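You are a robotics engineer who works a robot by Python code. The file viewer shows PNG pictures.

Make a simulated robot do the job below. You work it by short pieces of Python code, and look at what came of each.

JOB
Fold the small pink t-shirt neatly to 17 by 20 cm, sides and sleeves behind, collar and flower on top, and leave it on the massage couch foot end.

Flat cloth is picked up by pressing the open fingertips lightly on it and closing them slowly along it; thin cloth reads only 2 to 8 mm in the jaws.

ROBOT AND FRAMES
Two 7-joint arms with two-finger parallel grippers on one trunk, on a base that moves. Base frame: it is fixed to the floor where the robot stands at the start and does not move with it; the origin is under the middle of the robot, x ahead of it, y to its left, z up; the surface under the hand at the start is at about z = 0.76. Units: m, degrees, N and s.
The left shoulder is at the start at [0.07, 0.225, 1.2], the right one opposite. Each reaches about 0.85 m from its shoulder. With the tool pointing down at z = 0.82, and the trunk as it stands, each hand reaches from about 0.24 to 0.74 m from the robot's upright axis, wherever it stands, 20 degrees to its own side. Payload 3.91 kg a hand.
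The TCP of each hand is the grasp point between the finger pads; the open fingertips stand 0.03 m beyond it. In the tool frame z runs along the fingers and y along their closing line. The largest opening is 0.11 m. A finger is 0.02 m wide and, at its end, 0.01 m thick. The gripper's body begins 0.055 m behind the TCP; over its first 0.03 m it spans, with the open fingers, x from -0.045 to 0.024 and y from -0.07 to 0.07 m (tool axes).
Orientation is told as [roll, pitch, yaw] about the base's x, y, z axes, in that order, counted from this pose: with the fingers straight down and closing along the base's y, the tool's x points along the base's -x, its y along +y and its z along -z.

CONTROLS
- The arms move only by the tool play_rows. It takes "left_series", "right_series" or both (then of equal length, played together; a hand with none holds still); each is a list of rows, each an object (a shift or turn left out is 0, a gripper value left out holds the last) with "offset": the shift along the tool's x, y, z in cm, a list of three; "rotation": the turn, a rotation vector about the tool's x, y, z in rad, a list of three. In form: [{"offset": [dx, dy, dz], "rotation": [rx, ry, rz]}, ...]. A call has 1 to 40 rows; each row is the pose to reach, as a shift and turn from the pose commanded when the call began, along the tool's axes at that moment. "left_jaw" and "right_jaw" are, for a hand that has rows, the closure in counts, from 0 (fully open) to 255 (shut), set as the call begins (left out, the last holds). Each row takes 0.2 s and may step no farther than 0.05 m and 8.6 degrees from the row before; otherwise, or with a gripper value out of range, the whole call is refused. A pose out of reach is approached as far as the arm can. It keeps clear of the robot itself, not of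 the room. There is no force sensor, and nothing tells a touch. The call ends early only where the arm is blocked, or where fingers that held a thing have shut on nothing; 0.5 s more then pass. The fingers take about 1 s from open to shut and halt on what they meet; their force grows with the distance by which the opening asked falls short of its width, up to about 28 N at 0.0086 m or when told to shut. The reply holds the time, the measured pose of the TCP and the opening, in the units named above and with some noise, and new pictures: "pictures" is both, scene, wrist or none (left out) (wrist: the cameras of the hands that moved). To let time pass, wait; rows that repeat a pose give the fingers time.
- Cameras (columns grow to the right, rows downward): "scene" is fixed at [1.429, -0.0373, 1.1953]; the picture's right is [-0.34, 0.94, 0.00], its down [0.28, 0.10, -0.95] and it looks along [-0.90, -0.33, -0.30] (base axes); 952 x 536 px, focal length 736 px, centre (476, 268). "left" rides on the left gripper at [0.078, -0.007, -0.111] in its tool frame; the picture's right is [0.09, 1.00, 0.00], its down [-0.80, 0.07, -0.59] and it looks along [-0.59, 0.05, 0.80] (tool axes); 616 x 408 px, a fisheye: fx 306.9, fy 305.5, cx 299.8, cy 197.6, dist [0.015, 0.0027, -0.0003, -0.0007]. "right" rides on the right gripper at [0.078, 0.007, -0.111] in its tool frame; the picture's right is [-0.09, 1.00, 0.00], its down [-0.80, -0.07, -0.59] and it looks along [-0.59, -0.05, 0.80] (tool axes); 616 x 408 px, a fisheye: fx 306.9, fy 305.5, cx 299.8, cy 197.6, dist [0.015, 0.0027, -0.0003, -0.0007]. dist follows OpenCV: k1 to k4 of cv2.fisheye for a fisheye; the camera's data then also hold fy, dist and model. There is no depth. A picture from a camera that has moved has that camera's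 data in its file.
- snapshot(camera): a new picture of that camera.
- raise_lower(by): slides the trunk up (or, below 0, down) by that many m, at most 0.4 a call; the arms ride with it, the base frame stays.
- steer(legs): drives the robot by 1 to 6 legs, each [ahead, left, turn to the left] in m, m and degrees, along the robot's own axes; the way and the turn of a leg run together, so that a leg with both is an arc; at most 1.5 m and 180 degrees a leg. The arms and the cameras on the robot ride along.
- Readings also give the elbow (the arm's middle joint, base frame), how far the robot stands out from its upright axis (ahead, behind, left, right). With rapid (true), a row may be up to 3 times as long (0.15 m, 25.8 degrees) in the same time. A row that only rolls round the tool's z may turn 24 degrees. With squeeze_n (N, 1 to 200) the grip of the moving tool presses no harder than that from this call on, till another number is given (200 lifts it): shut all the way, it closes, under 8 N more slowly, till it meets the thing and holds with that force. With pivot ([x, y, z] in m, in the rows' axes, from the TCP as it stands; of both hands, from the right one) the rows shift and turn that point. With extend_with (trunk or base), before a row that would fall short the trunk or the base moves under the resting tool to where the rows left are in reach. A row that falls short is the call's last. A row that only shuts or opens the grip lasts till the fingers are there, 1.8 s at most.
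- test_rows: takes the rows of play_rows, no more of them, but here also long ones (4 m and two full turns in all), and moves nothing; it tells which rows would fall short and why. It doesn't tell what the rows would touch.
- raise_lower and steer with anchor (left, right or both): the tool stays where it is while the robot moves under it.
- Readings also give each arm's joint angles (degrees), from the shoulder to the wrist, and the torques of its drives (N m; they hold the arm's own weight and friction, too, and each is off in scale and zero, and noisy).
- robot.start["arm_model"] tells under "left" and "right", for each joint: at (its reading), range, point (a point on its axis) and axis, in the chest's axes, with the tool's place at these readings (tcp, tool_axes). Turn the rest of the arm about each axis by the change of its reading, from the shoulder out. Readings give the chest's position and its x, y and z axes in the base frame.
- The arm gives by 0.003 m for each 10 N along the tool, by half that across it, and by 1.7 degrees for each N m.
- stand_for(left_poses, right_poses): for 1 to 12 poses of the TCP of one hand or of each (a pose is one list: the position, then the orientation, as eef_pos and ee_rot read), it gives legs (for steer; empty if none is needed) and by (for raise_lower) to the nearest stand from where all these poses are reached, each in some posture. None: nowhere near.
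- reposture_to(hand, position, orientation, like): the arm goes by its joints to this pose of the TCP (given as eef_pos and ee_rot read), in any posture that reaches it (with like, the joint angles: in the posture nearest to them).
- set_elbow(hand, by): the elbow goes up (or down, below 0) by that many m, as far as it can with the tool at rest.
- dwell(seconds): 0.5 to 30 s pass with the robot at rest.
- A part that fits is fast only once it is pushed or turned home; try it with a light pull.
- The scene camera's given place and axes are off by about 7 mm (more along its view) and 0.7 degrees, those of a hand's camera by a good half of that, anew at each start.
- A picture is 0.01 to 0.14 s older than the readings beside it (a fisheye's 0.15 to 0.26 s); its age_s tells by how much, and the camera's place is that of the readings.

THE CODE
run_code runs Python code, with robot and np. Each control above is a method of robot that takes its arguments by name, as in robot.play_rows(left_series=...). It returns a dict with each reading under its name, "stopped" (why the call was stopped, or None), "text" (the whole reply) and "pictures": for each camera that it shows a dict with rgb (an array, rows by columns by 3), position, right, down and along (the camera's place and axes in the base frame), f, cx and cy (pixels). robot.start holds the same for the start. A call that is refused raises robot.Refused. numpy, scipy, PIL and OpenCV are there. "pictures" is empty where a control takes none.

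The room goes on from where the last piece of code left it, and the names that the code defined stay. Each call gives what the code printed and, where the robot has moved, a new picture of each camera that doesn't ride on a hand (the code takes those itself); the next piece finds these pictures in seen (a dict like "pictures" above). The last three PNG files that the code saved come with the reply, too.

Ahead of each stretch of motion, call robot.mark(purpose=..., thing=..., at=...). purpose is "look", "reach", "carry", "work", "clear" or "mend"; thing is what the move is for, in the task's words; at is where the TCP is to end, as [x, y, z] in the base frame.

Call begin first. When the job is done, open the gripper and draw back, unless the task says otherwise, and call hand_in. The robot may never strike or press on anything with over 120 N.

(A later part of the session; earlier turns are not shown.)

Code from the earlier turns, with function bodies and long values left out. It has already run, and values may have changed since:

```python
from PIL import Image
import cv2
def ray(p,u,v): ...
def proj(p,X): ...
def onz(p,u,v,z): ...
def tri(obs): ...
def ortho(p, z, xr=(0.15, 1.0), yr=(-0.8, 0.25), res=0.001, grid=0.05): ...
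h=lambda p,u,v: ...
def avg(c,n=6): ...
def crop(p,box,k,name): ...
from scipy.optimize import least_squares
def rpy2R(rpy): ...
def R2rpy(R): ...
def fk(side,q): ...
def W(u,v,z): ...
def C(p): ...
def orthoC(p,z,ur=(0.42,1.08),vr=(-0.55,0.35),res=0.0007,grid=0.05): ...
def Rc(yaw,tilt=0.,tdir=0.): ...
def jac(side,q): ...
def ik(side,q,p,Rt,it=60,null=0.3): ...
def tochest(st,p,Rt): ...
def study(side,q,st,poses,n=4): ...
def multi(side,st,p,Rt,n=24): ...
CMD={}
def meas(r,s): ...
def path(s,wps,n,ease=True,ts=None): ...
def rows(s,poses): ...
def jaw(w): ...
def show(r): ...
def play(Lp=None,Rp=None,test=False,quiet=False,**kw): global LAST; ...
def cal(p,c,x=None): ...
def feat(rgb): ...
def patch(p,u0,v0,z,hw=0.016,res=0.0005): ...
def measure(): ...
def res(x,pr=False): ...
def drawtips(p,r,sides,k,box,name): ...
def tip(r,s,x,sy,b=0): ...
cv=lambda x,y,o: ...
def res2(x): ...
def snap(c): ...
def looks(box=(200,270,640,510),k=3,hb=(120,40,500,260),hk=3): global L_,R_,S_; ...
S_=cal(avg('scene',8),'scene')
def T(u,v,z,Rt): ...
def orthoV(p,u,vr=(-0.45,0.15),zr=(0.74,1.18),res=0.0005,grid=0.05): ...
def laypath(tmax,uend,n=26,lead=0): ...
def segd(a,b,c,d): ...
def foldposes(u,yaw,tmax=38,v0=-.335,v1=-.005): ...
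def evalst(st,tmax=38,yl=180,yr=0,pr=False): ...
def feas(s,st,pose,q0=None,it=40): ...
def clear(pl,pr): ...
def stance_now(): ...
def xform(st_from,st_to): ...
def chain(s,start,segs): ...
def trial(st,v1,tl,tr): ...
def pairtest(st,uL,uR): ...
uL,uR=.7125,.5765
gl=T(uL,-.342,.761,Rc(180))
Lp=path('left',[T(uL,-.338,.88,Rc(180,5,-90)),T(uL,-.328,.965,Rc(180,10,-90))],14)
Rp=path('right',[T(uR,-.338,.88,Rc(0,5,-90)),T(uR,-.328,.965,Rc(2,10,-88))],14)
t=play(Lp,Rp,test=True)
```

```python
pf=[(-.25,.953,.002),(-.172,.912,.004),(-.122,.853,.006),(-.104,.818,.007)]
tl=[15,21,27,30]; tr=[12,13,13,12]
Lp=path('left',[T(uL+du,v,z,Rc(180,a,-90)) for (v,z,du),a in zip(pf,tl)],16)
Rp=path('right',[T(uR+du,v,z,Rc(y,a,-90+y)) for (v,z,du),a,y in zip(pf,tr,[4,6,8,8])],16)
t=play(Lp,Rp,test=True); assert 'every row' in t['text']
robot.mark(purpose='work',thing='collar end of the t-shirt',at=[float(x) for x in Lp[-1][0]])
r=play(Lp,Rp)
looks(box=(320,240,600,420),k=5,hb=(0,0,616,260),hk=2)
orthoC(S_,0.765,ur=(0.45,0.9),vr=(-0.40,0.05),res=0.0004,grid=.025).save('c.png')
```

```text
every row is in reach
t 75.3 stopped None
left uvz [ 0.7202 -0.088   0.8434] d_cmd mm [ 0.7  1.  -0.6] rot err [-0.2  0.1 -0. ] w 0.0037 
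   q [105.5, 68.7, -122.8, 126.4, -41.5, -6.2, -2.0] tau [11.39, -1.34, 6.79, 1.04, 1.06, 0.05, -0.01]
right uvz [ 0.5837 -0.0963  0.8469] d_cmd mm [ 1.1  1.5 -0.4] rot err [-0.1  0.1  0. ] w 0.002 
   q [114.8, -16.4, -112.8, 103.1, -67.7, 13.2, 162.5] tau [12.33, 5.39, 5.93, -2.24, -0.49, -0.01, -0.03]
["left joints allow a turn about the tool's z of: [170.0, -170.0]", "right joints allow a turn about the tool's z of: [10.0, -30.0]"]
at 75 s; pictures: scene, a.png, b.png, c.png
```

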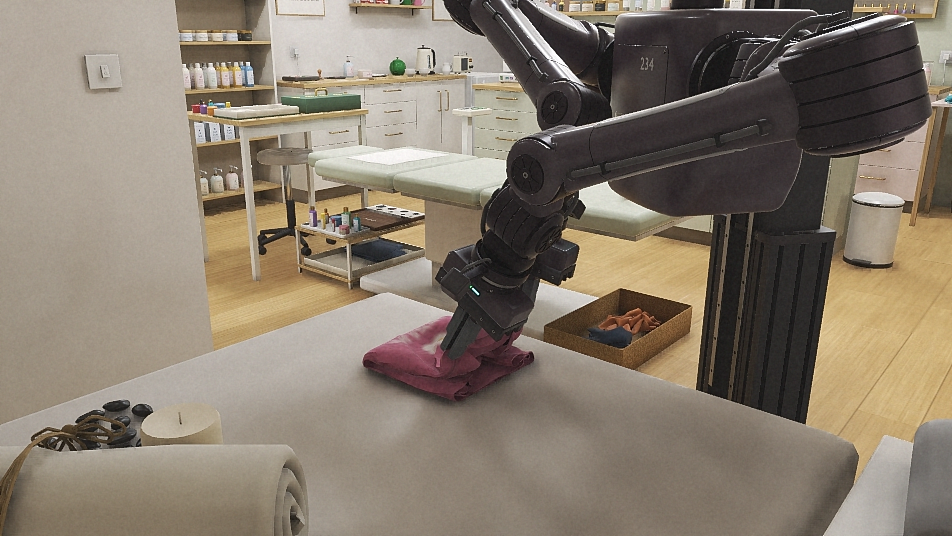

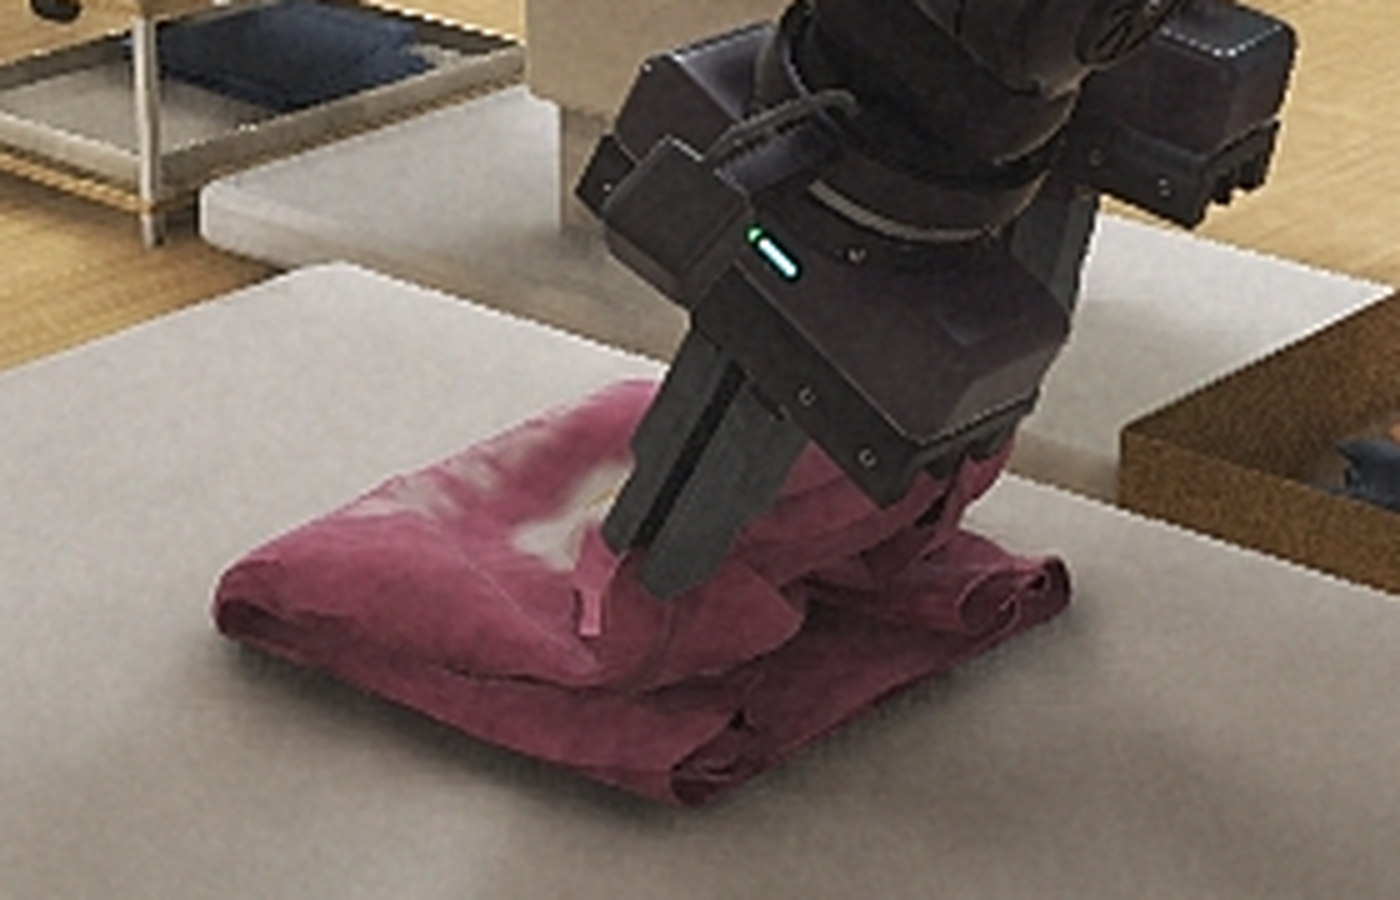

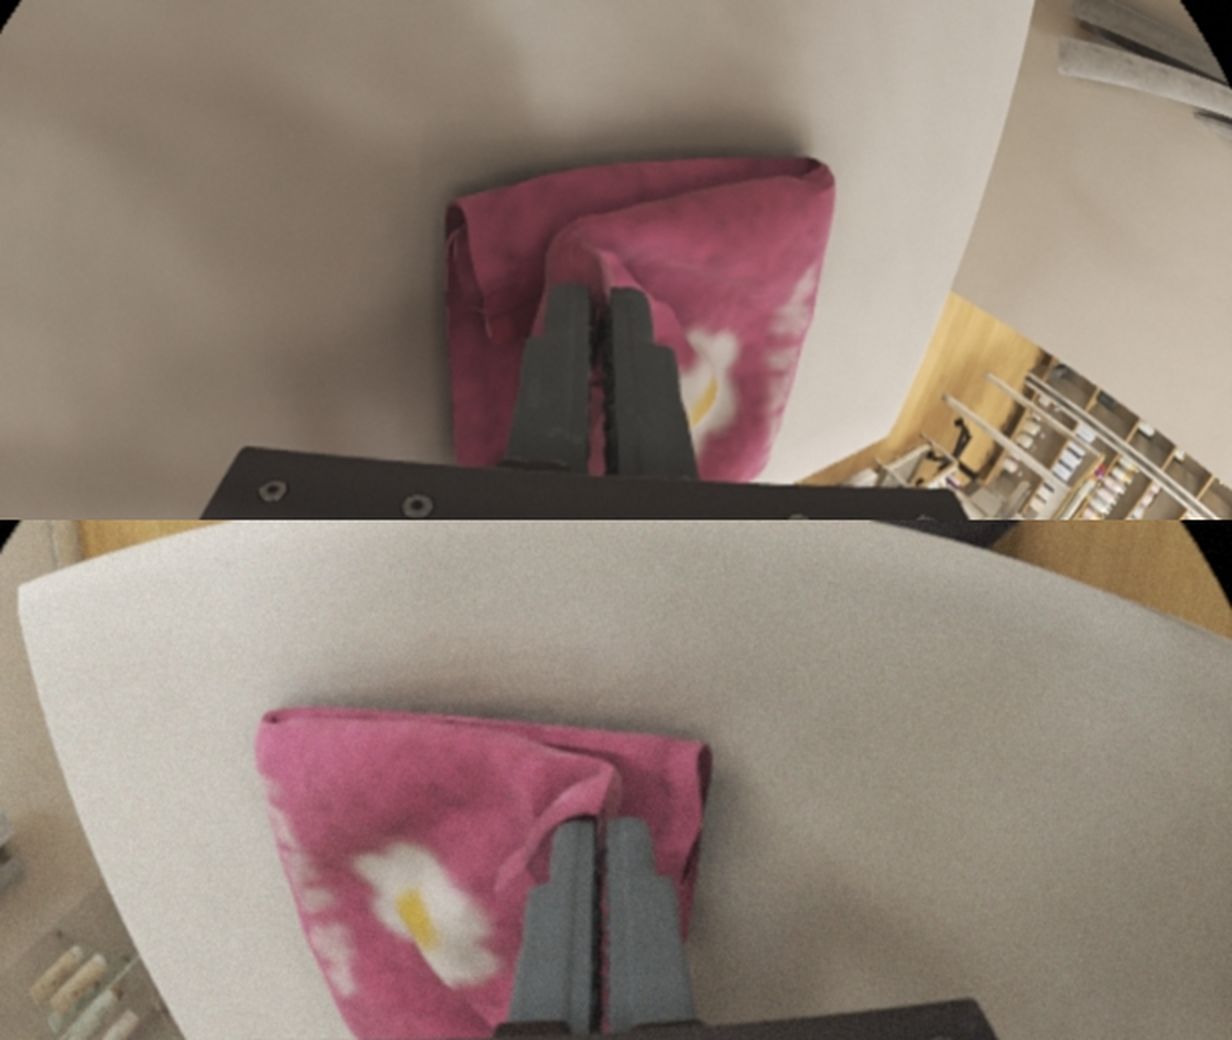

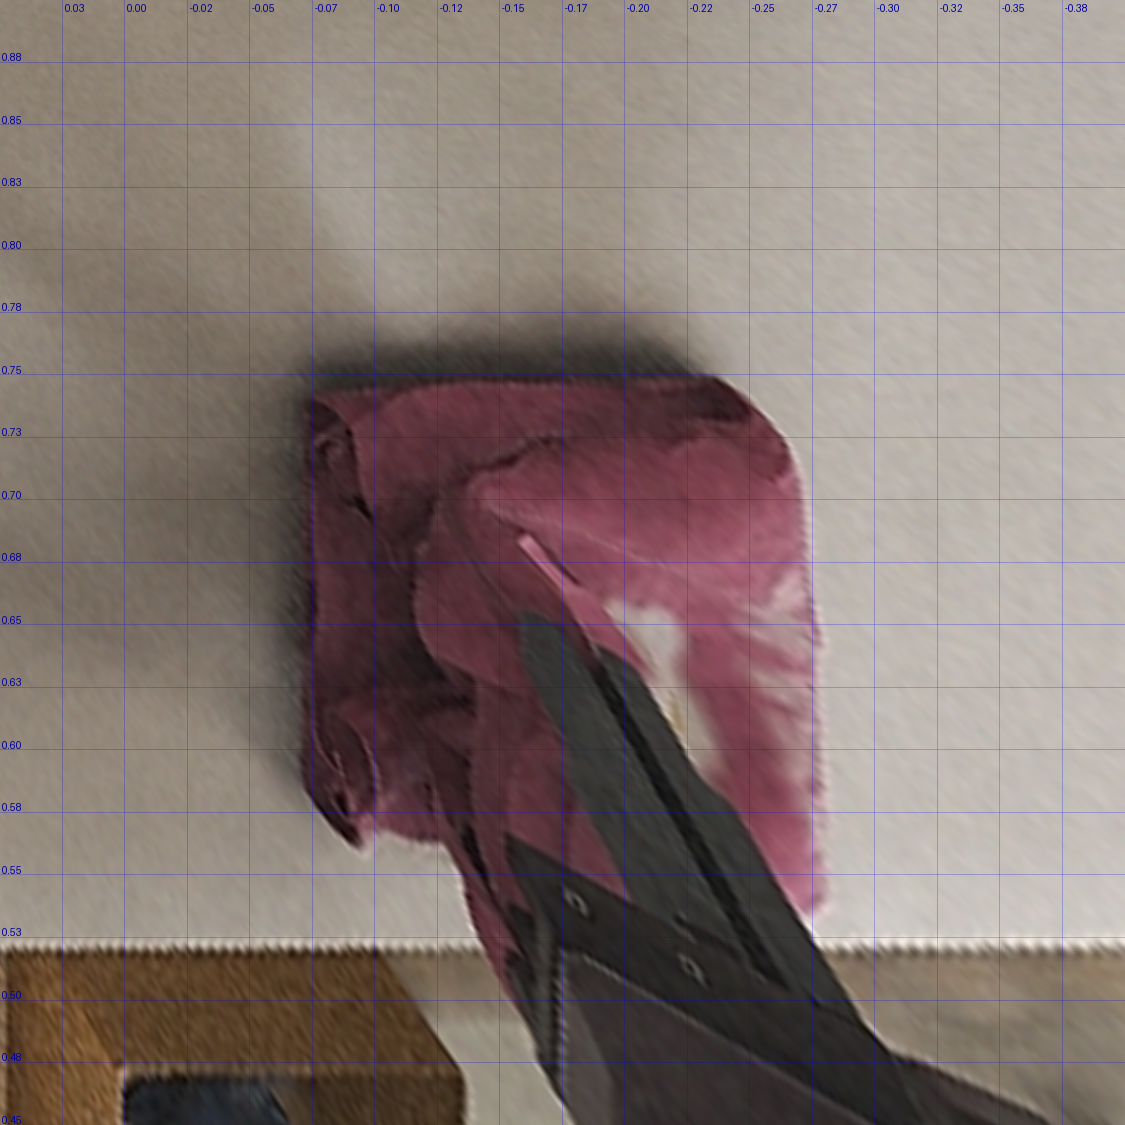

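```python
ims=[orthoC(p,0.777,ur=(0.53,0.78),vr=(-0.29,-0.03),res=0.0004,grid=.025) for p in(L_,R_)]
im=Image.new('RGB',(ims[0].width*2,ims[0].height)); im.paste(ims[0],(0,0)); im.paste(ims[1],(ims[0].width,0)); im.save('a.png')
def pinkat(p,X):
    a,b=proj(p,X); c=cv2.remap(p['rgb'],a.astype(np.float32)[None],b.astype(np.float32)[None],cv2.INTER_LINEAR)[0].astype(float)
    return (c[:,0]-c[:,1])/c.sum(1)
def edge_v(p,u,z,v0,v1):
    vs=np.linspace(v0,v1,300); f=pinkat(p,np.array([W(u,v,z) for v in vs])); i=np.argmax(f>0.09); return vs[i]
for u in(.59,.62,.70,.72):
    obs=[(C(p['position']),edge_v(p,u,.777,-.31,-.2)) for p in(L_,R_,S_)]
    def f(x):
        o=[]
        for c,vb in obs:
            d=np.array([vb-c[1],.777-c[2]]); d/=np.linalg.norm(d); n=np.array([d[1],-d[0]]); n*=-np.sign(n[0])
            o.append(np.dot([vb-x[0],.777-(.761+x[1])],n)-x[1])
        return o
    s=least_squares(f,[-.23,.015]); print(u,[round(o[1],4) for o in obs],'outer',round(s.x[0]-s.x[1],4),'r',round(s.x[1],4),np.round(s.fun,4))
g=dict(S_); g['rgb']=(255*(S_['rgb']/255.)**0.65).astype(np.uint8); crop(g,(355,310,545,410),7,'b.png')
g=dict(R_); g['rgb']=(255*(R_['rgb']/255.)**0.8).astype(np.uint8); crop(g,(120,80,380,270),5,'c.png')
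```

```text
0.59 [np.float64(-0.2497), np.float64(-0.2511), np.float64(-0.2533)] outer -0.2524 r 0.0101 [-0.001   0.0004  0.0006]
0.62 [np.float64(-0.2419), np.float64(-0.2423), np.float64(-0.2467)] outer -0.2414 r 0.0117 [-0.001   0.0004  0.0006]
0.7 [np.float64(-0.2486), np.float64(-0.2471), np.float64(-0.2508)] outer -0.2467 r 0.0116 [-0.0002  0.0001  0.0001]
0.72 [np.float64(-0.2471), np.float64(-0.2456), np.float64(-0.2493)] outer -0.2453 r 0.0116 [-0.0001  0.0001  0.0001]
at 75 s; pictures: a.png, b.png, c.png
```

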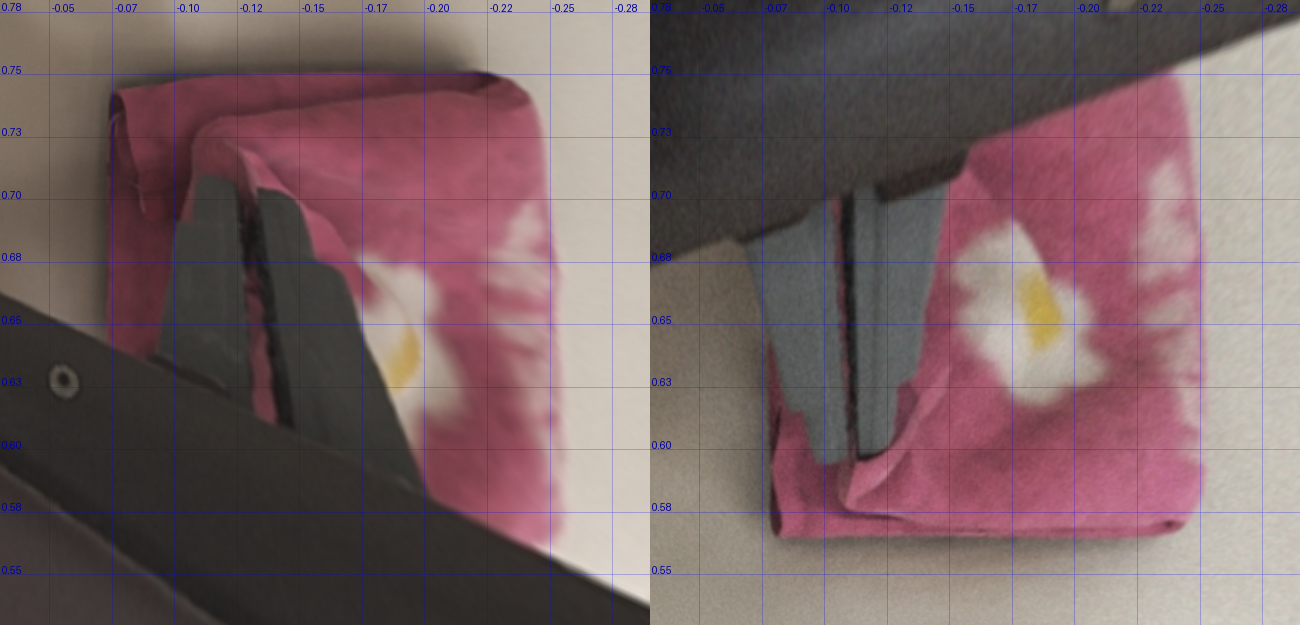

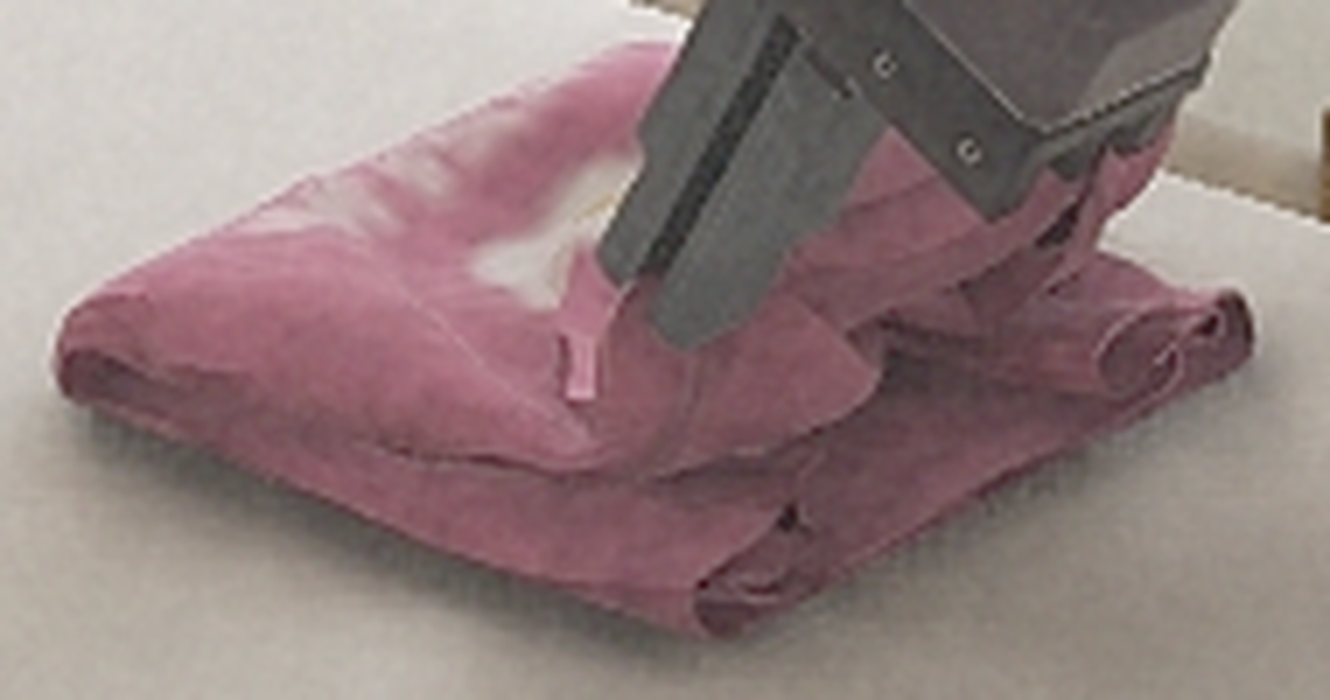

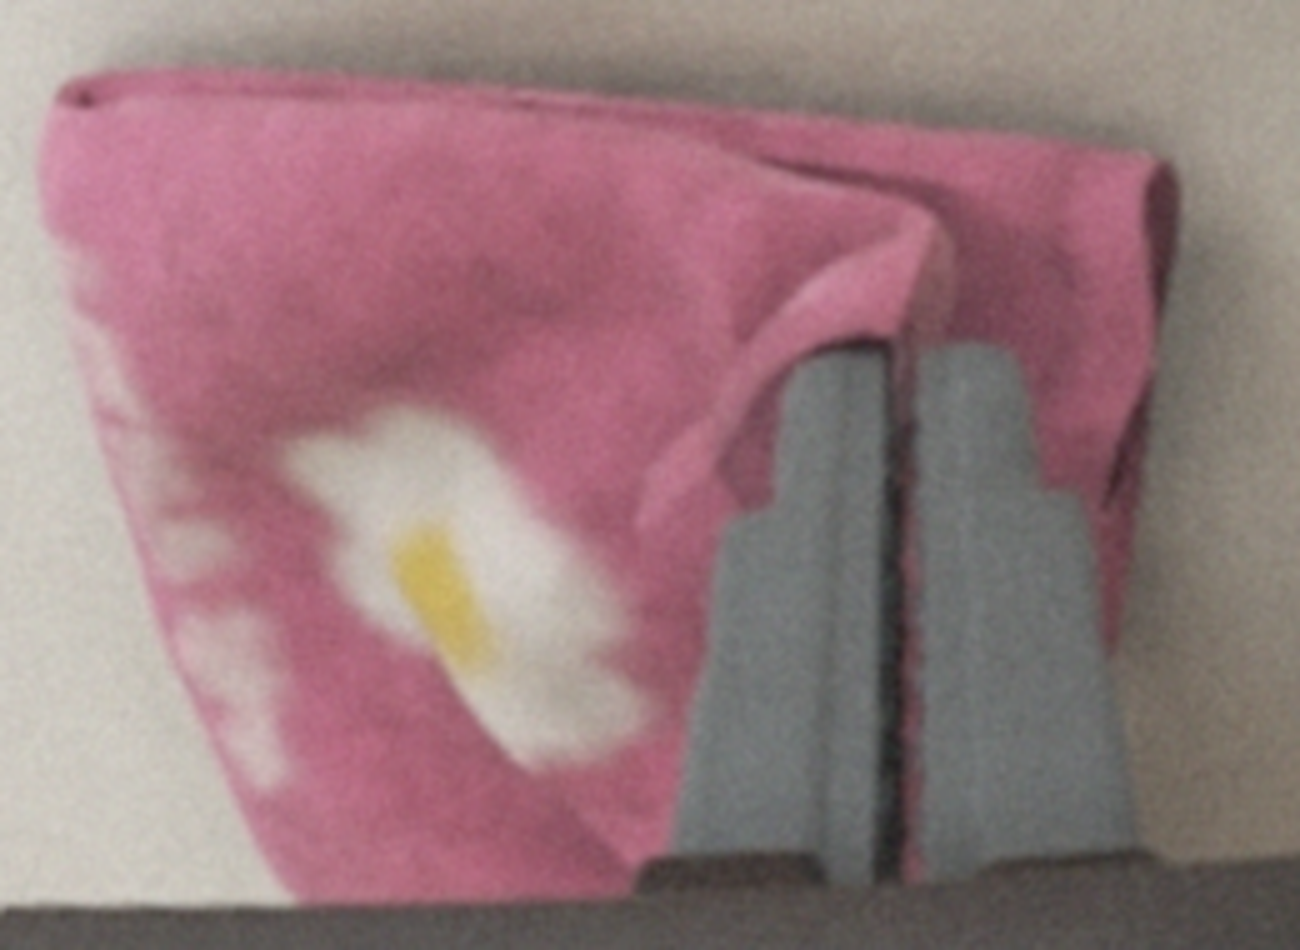

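```python
Lp=path('left',[T(uL+.009,-.091,.803,Rc(180,36,-90)),T(uL+.010,-.083,.793,Rc(180,40,-90))],7)
Rp=path('right',[T(uR+.007,-.091,.803,Rc(8,12,-82)),T(uR+.007,-.083,.792,Rc(8,11,-82))],7)
keep=dict(CMD)
Lq=chain('left',Lp[-1],[([T(uL+.010,-.045,.797,Rc(180,36,-90)),T(uL+.012,-.02,.83,Rc(180,28,-90))],8)])
Rq=chain('right',Rp[-1],[([T(uR+.007,-.05,.797,Rc(10,4,-80)),T(uR+.007,-.04,.83,Rc(12,0,-80))],8)])
t=play(Lp+Lq,Rp+Rq,test=True)
t=play(Lp,Rp,test=True); assert 'every row' in t['text']
r=play(Lp,Rp)
looks(box=(340,270,580,420),k=5,hb=(100,40,480,260),hk=3)
ims=[orthoC(p,0.783,ur=(0.53,0.78),vr=(-0.29,-0.03),res=0.0004,grid=.025) for p in(L_,R_)]
im=Image.new('RGB',(ims[0].width*2,ims[0].height)); im.paste(ims[0],(0,0)); im.paste(ims[1],(ims[0].width,0)); im.save('c.png')
```

```text
every row is in reach
every row is in reach
t 77.1 stopped None
left uvz [ 0.7229 -0.0628  0.8151] d_cmd mm [ 0.4  0.9 -0.9] rot err [-0.3 -0.1 -0. ] w 0.0037 
   q [95.2, 80.8, -123.6, 126.8, -26.5, -5.2, -19.3] tau [9.67, -0.46, 6.71, 2.08, 1.24, 0.18, -0.03]
right uvz [ 0.5841 -0.0758  0.8209] d_cmd mm [ 1.4  1.5 -0.5] rot err [-0.4  0.1  0. ] w 0.002 
   q [108.7, -19.4, -112.9, 99.2, -69.6, 9.4, 162.4] tau [12.23, 3.82, 6.44, -1.77, -0.45, -0.11, 0.04]
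["left joints allow a turn about the tool's z of: [150.0, -190.0]", "right joints allow a turn about the tool's z of: [10.0, -10.0]"]
at 78 s; pictures: scene, a.png, b.png, c.png
```

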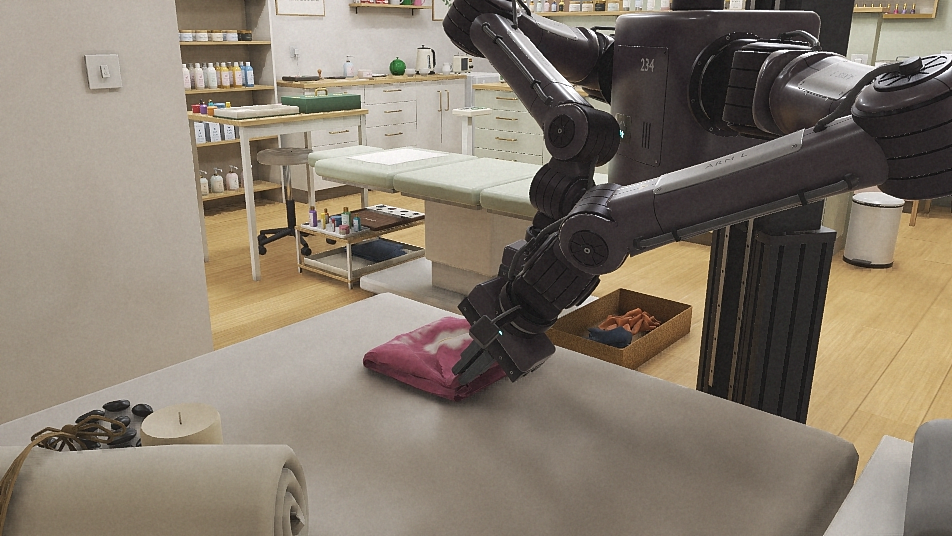

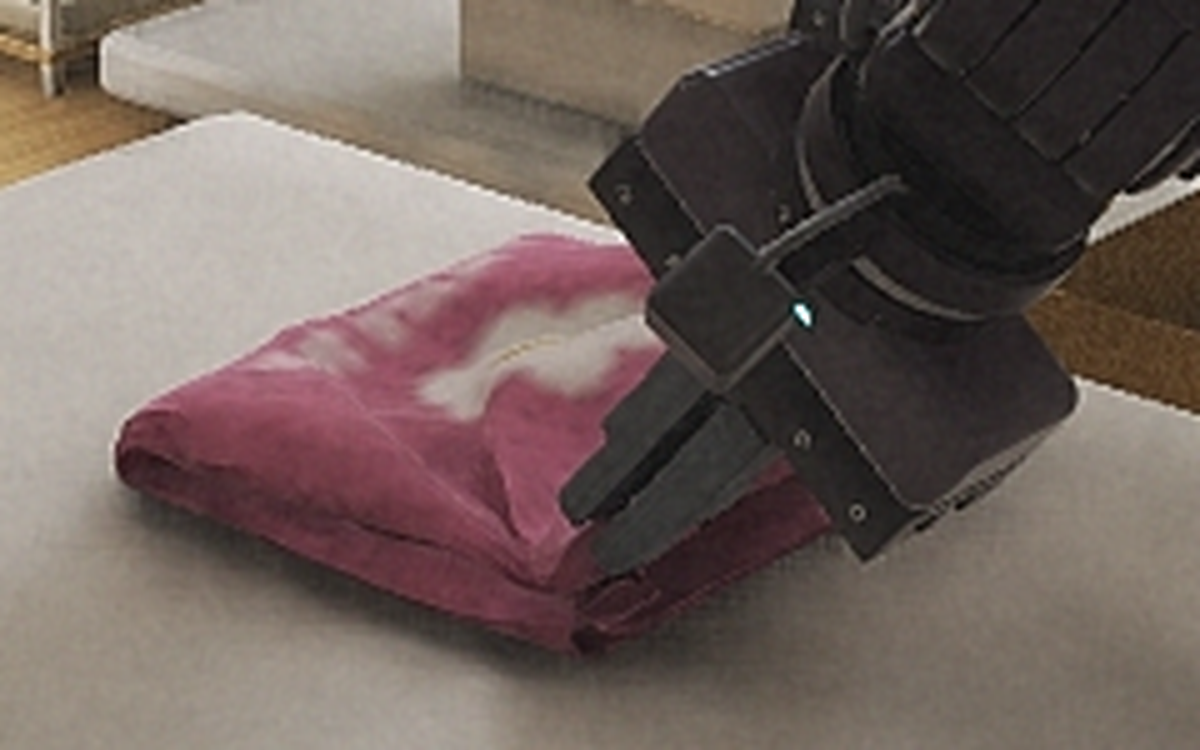

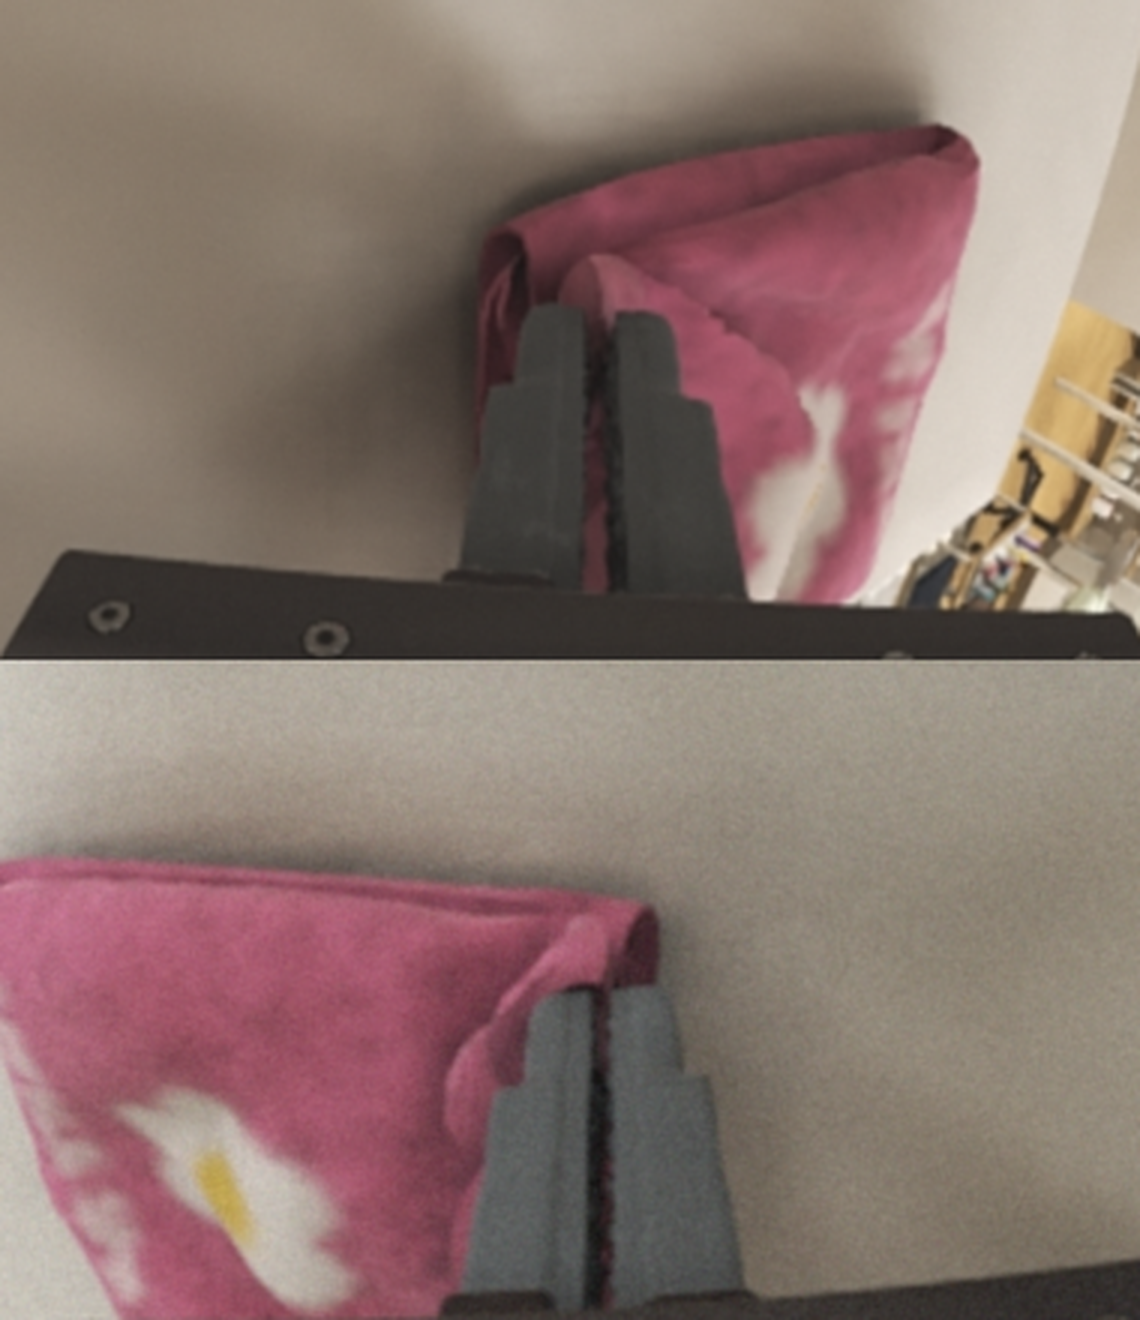

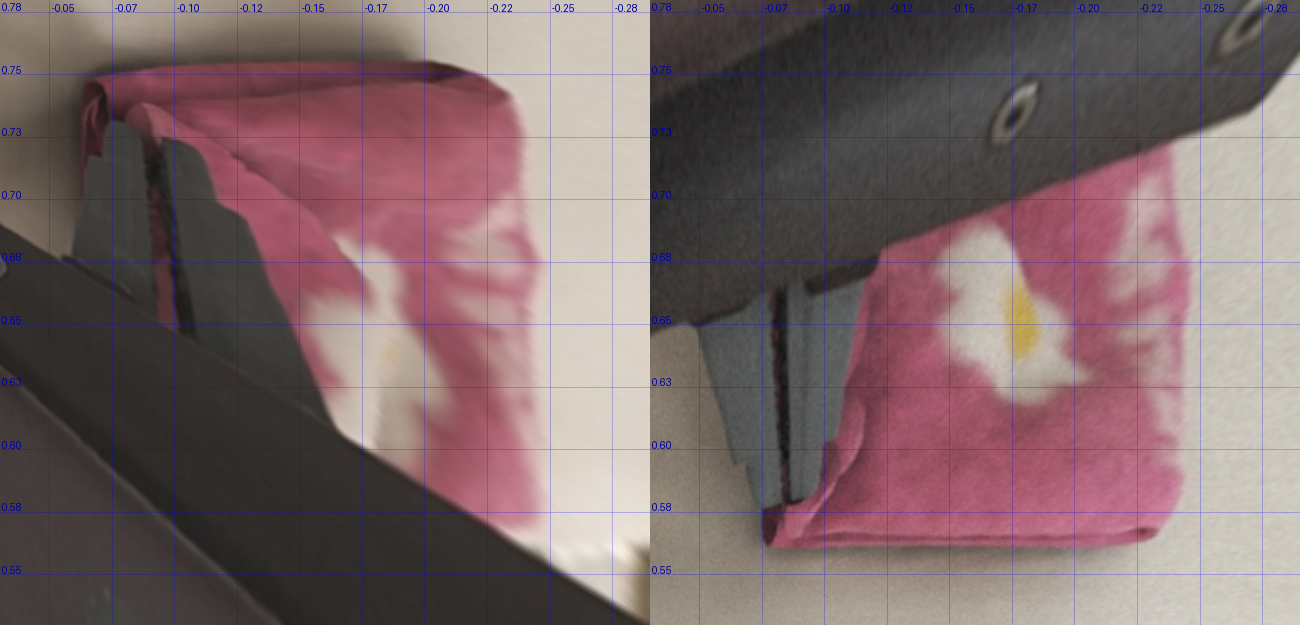

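```python
Lq=path('left',[T(uL+.010,-.045,.796,Rc(180,37,-90)),T(uL+.02,-.015,.83,Rc(180,28,-90)),T(uL+.035,-.02,.91,Rc(180,14,-90))],13,ts=[0,.35,.65,1])
Rq=path('right',[T(uR+.007,-.05,.797,Rc(10,4,-80)),T(uR+.003,-.043,.83,Rc(12,0,-80)),T(uR-.005,-.10,.91,Rc(12,0,-80))],13,ts=[0,.35,.65,1])
t=play(Lq,Rq,test=True); assert 'every row' in t['text']
robot.mark(purpose='clear',thing='folded t-shirt',at=[float(x) for x in Lq[-1][0]])
r=play([CMD['left']],[CMD['right']],left_jaw=jaw(.018),right_jaw=jaw(.015),squeeze_n=200)
if r['left_gripper_width']>0.014 and r['right_gripper_width']>0.011:
    r=play(Lq,Rq)
looks(box=(340,290,560,420),k=6,hb=(100,0,520,260),hk=2)
ims=[orthoC(p,0.783,ur=(0.53,0.78),vr=(-0.28,-0.01),res=0.0004,grid=.025) for p in(L_,R_)]
im=Image.new('RGB',(ims[0].width*2,ims[0].height)); im.paste(ims[0],(0,0)); im.paste(ims[1],(ims[0].width,0)); im.save('c.png')
```

```text
every row is in reach
t 78.5 stopped None
left uvz [ 0.723  -0.063   0.8155] d_cmd mm [ 0.5  0.7 -0.5] rot err [-0.3 -0.1 -0.1] w 0.018 
   q [95.2, 80.9, -123.5, 126.8, -26.6, -5.1, -19.2] tau [9.56, -0.71, 5.86, 1.87, 1.24, 0.21, -0.06]
right uvz [ 0.5832 -0.0765  0.8215] d_cmd mm [0.5 0.8 0.1] rot err [ 0.1  0.4 -0. ] w 0.015 
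   q [108.6, -19.0, -112.8, 99.4, -69.5, 9.8, 162.1] tau [12.02, 4.02, 6.36, -2.02, -0.45, -0.03, 0.03]
["left joints allow a turn about the tool's z of: [150.0, -190.0]", "right joints allow a turn about the tool's z of: [10.0, -10.0]"]
t 82.0 stopped None
left uvz [ 0.7483 -0.0115  0.9382] d_cmd mm [ 0.8  1.3 -0.9] rot err [-0.2  0.3  0.3] w 0.018 
   q [116.1, 73.1, -106.9, 126.5, -77.5, 10.7, 1.2] tau [10.74, -3.55, 6.61, -1.22, 0.53, 0.01, 0.05]
right uvz [ 0.5726 -0.0982  0.9403] d_cmd mm [1.1 1.8 0.3] rot err [-0.  -0.1 -0. ] w 0.015 
   q [117.2, 0.6, -98.9, 110.4, -72.0, 22.1, 153.2] tau [12.45, 3.65, 6.72, -3.21, -0.02, -0.06, 0.02]
["left joints allow a turn about the tool's z of: [170.0, -170.0]", "right joints allow a turn about the tool's z of: [20.0, -300.0]"]
at 82 s; pictures: scene, a.png, b.png, c.png
```

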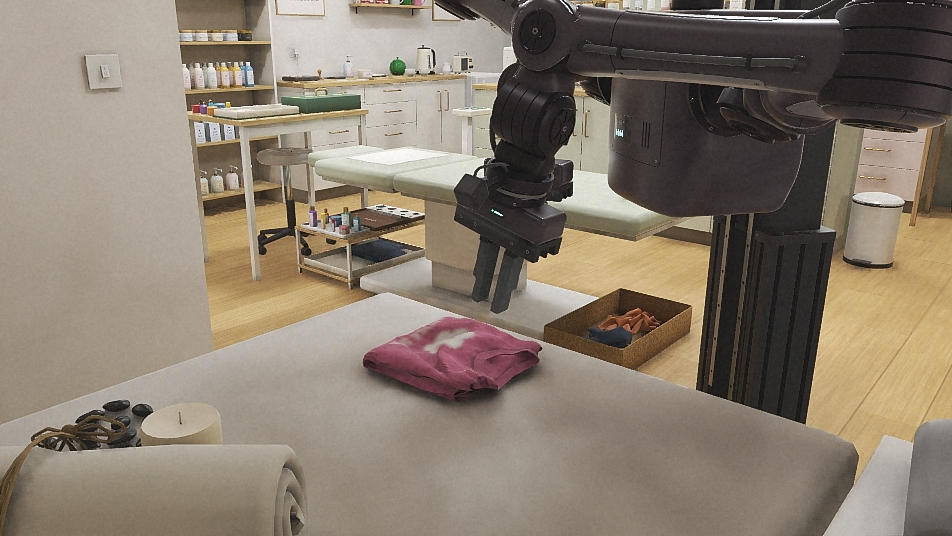

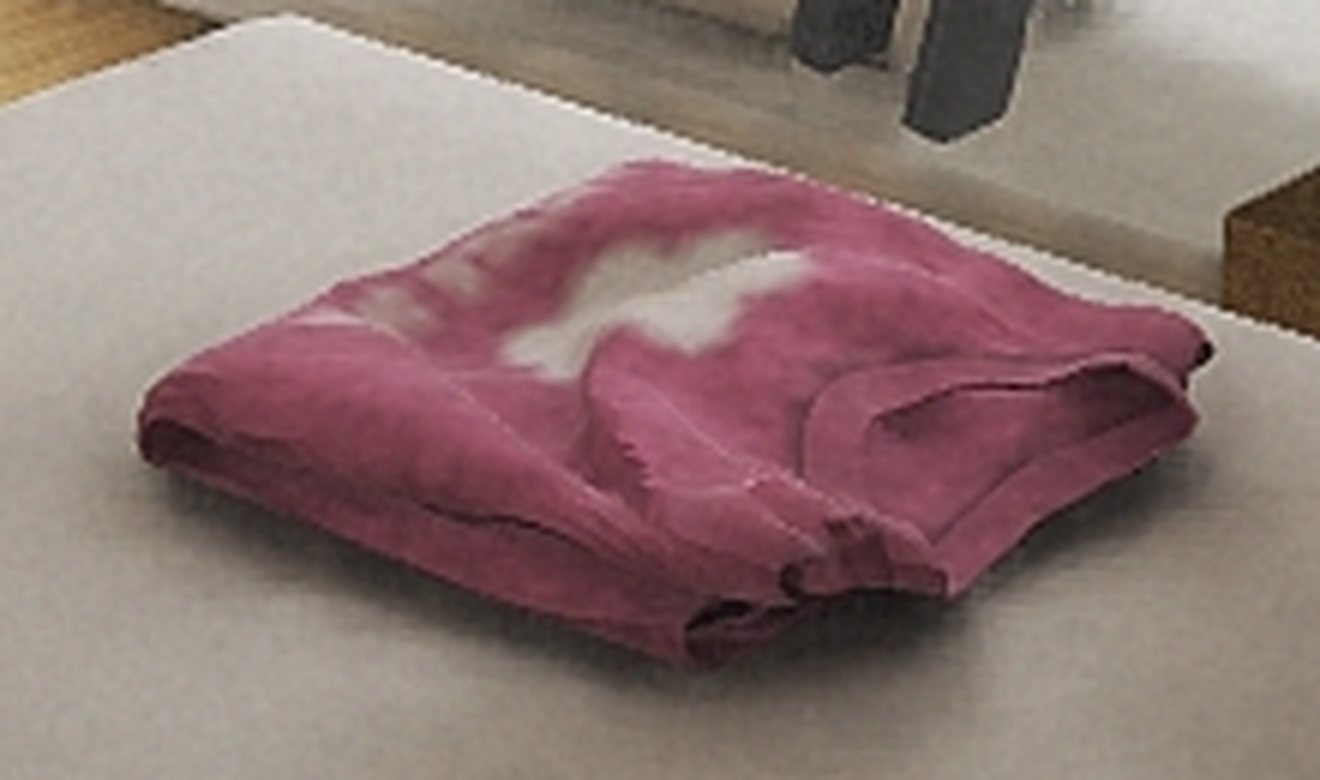

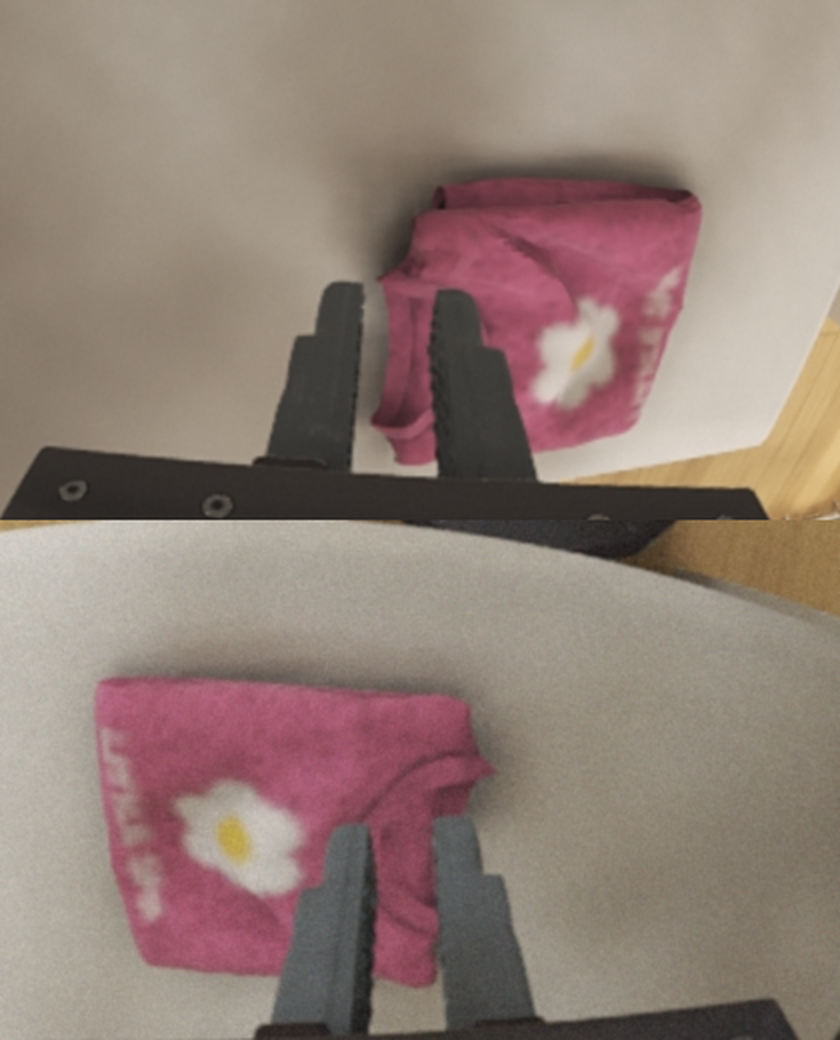

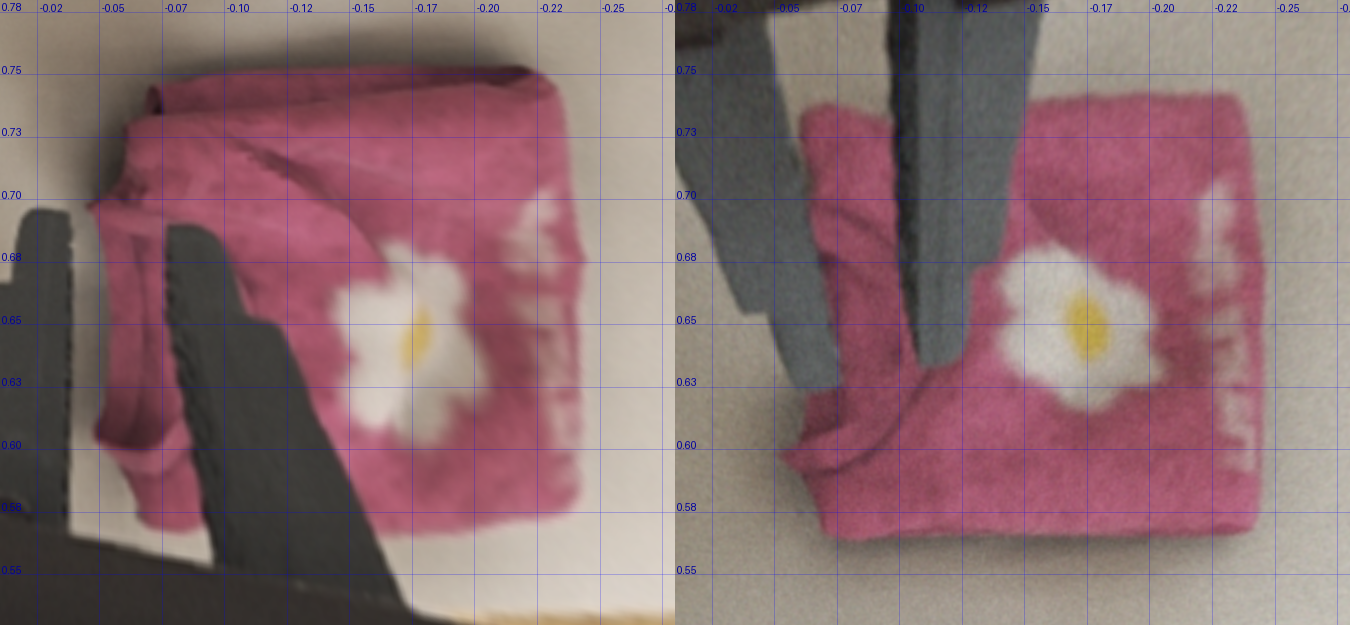

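```python
S5,L5,R5=cal(avg('scene'),'scene'),cal(avg('left'),'left'),cal(avg('right'),'right')
def gam(p,g=0.7): q=dict(p); q['rgb']=(255*(p['rgb']/255.)**g).astype(np.uint8); return q
crop(gam(L5),(270,75,470,245),6,'a.png'); crop(gam(R5,.9),(135,65,360,245),6,'b.png'); crop(gam(S5),(355,305,555,410),7,'c.png')
def yellow(p,box):
    a=p['rgb'][box[1]:box[3],box[0]:box[2]].astype(float); f=np.clip((a[...,1]-a[...,2])/a.sum(-1)-0.08,0,None); yy,xx=np.indices(f.shape)
    return (f*xx).sum()/f.sum()+box[0],(f*yy).sum()/f.sum()+box[1]
print('flower centre',C(tri([(L5,*yellow(L5,(375,160,410,195))),(R5,*yellow(R5,(200,140,235,180)))])[0]))
```

```text
flower centre [ 0.64677104 -0.17428814  0.78620945]
at 82 s; pictures: a.png, b.png, c.png
```

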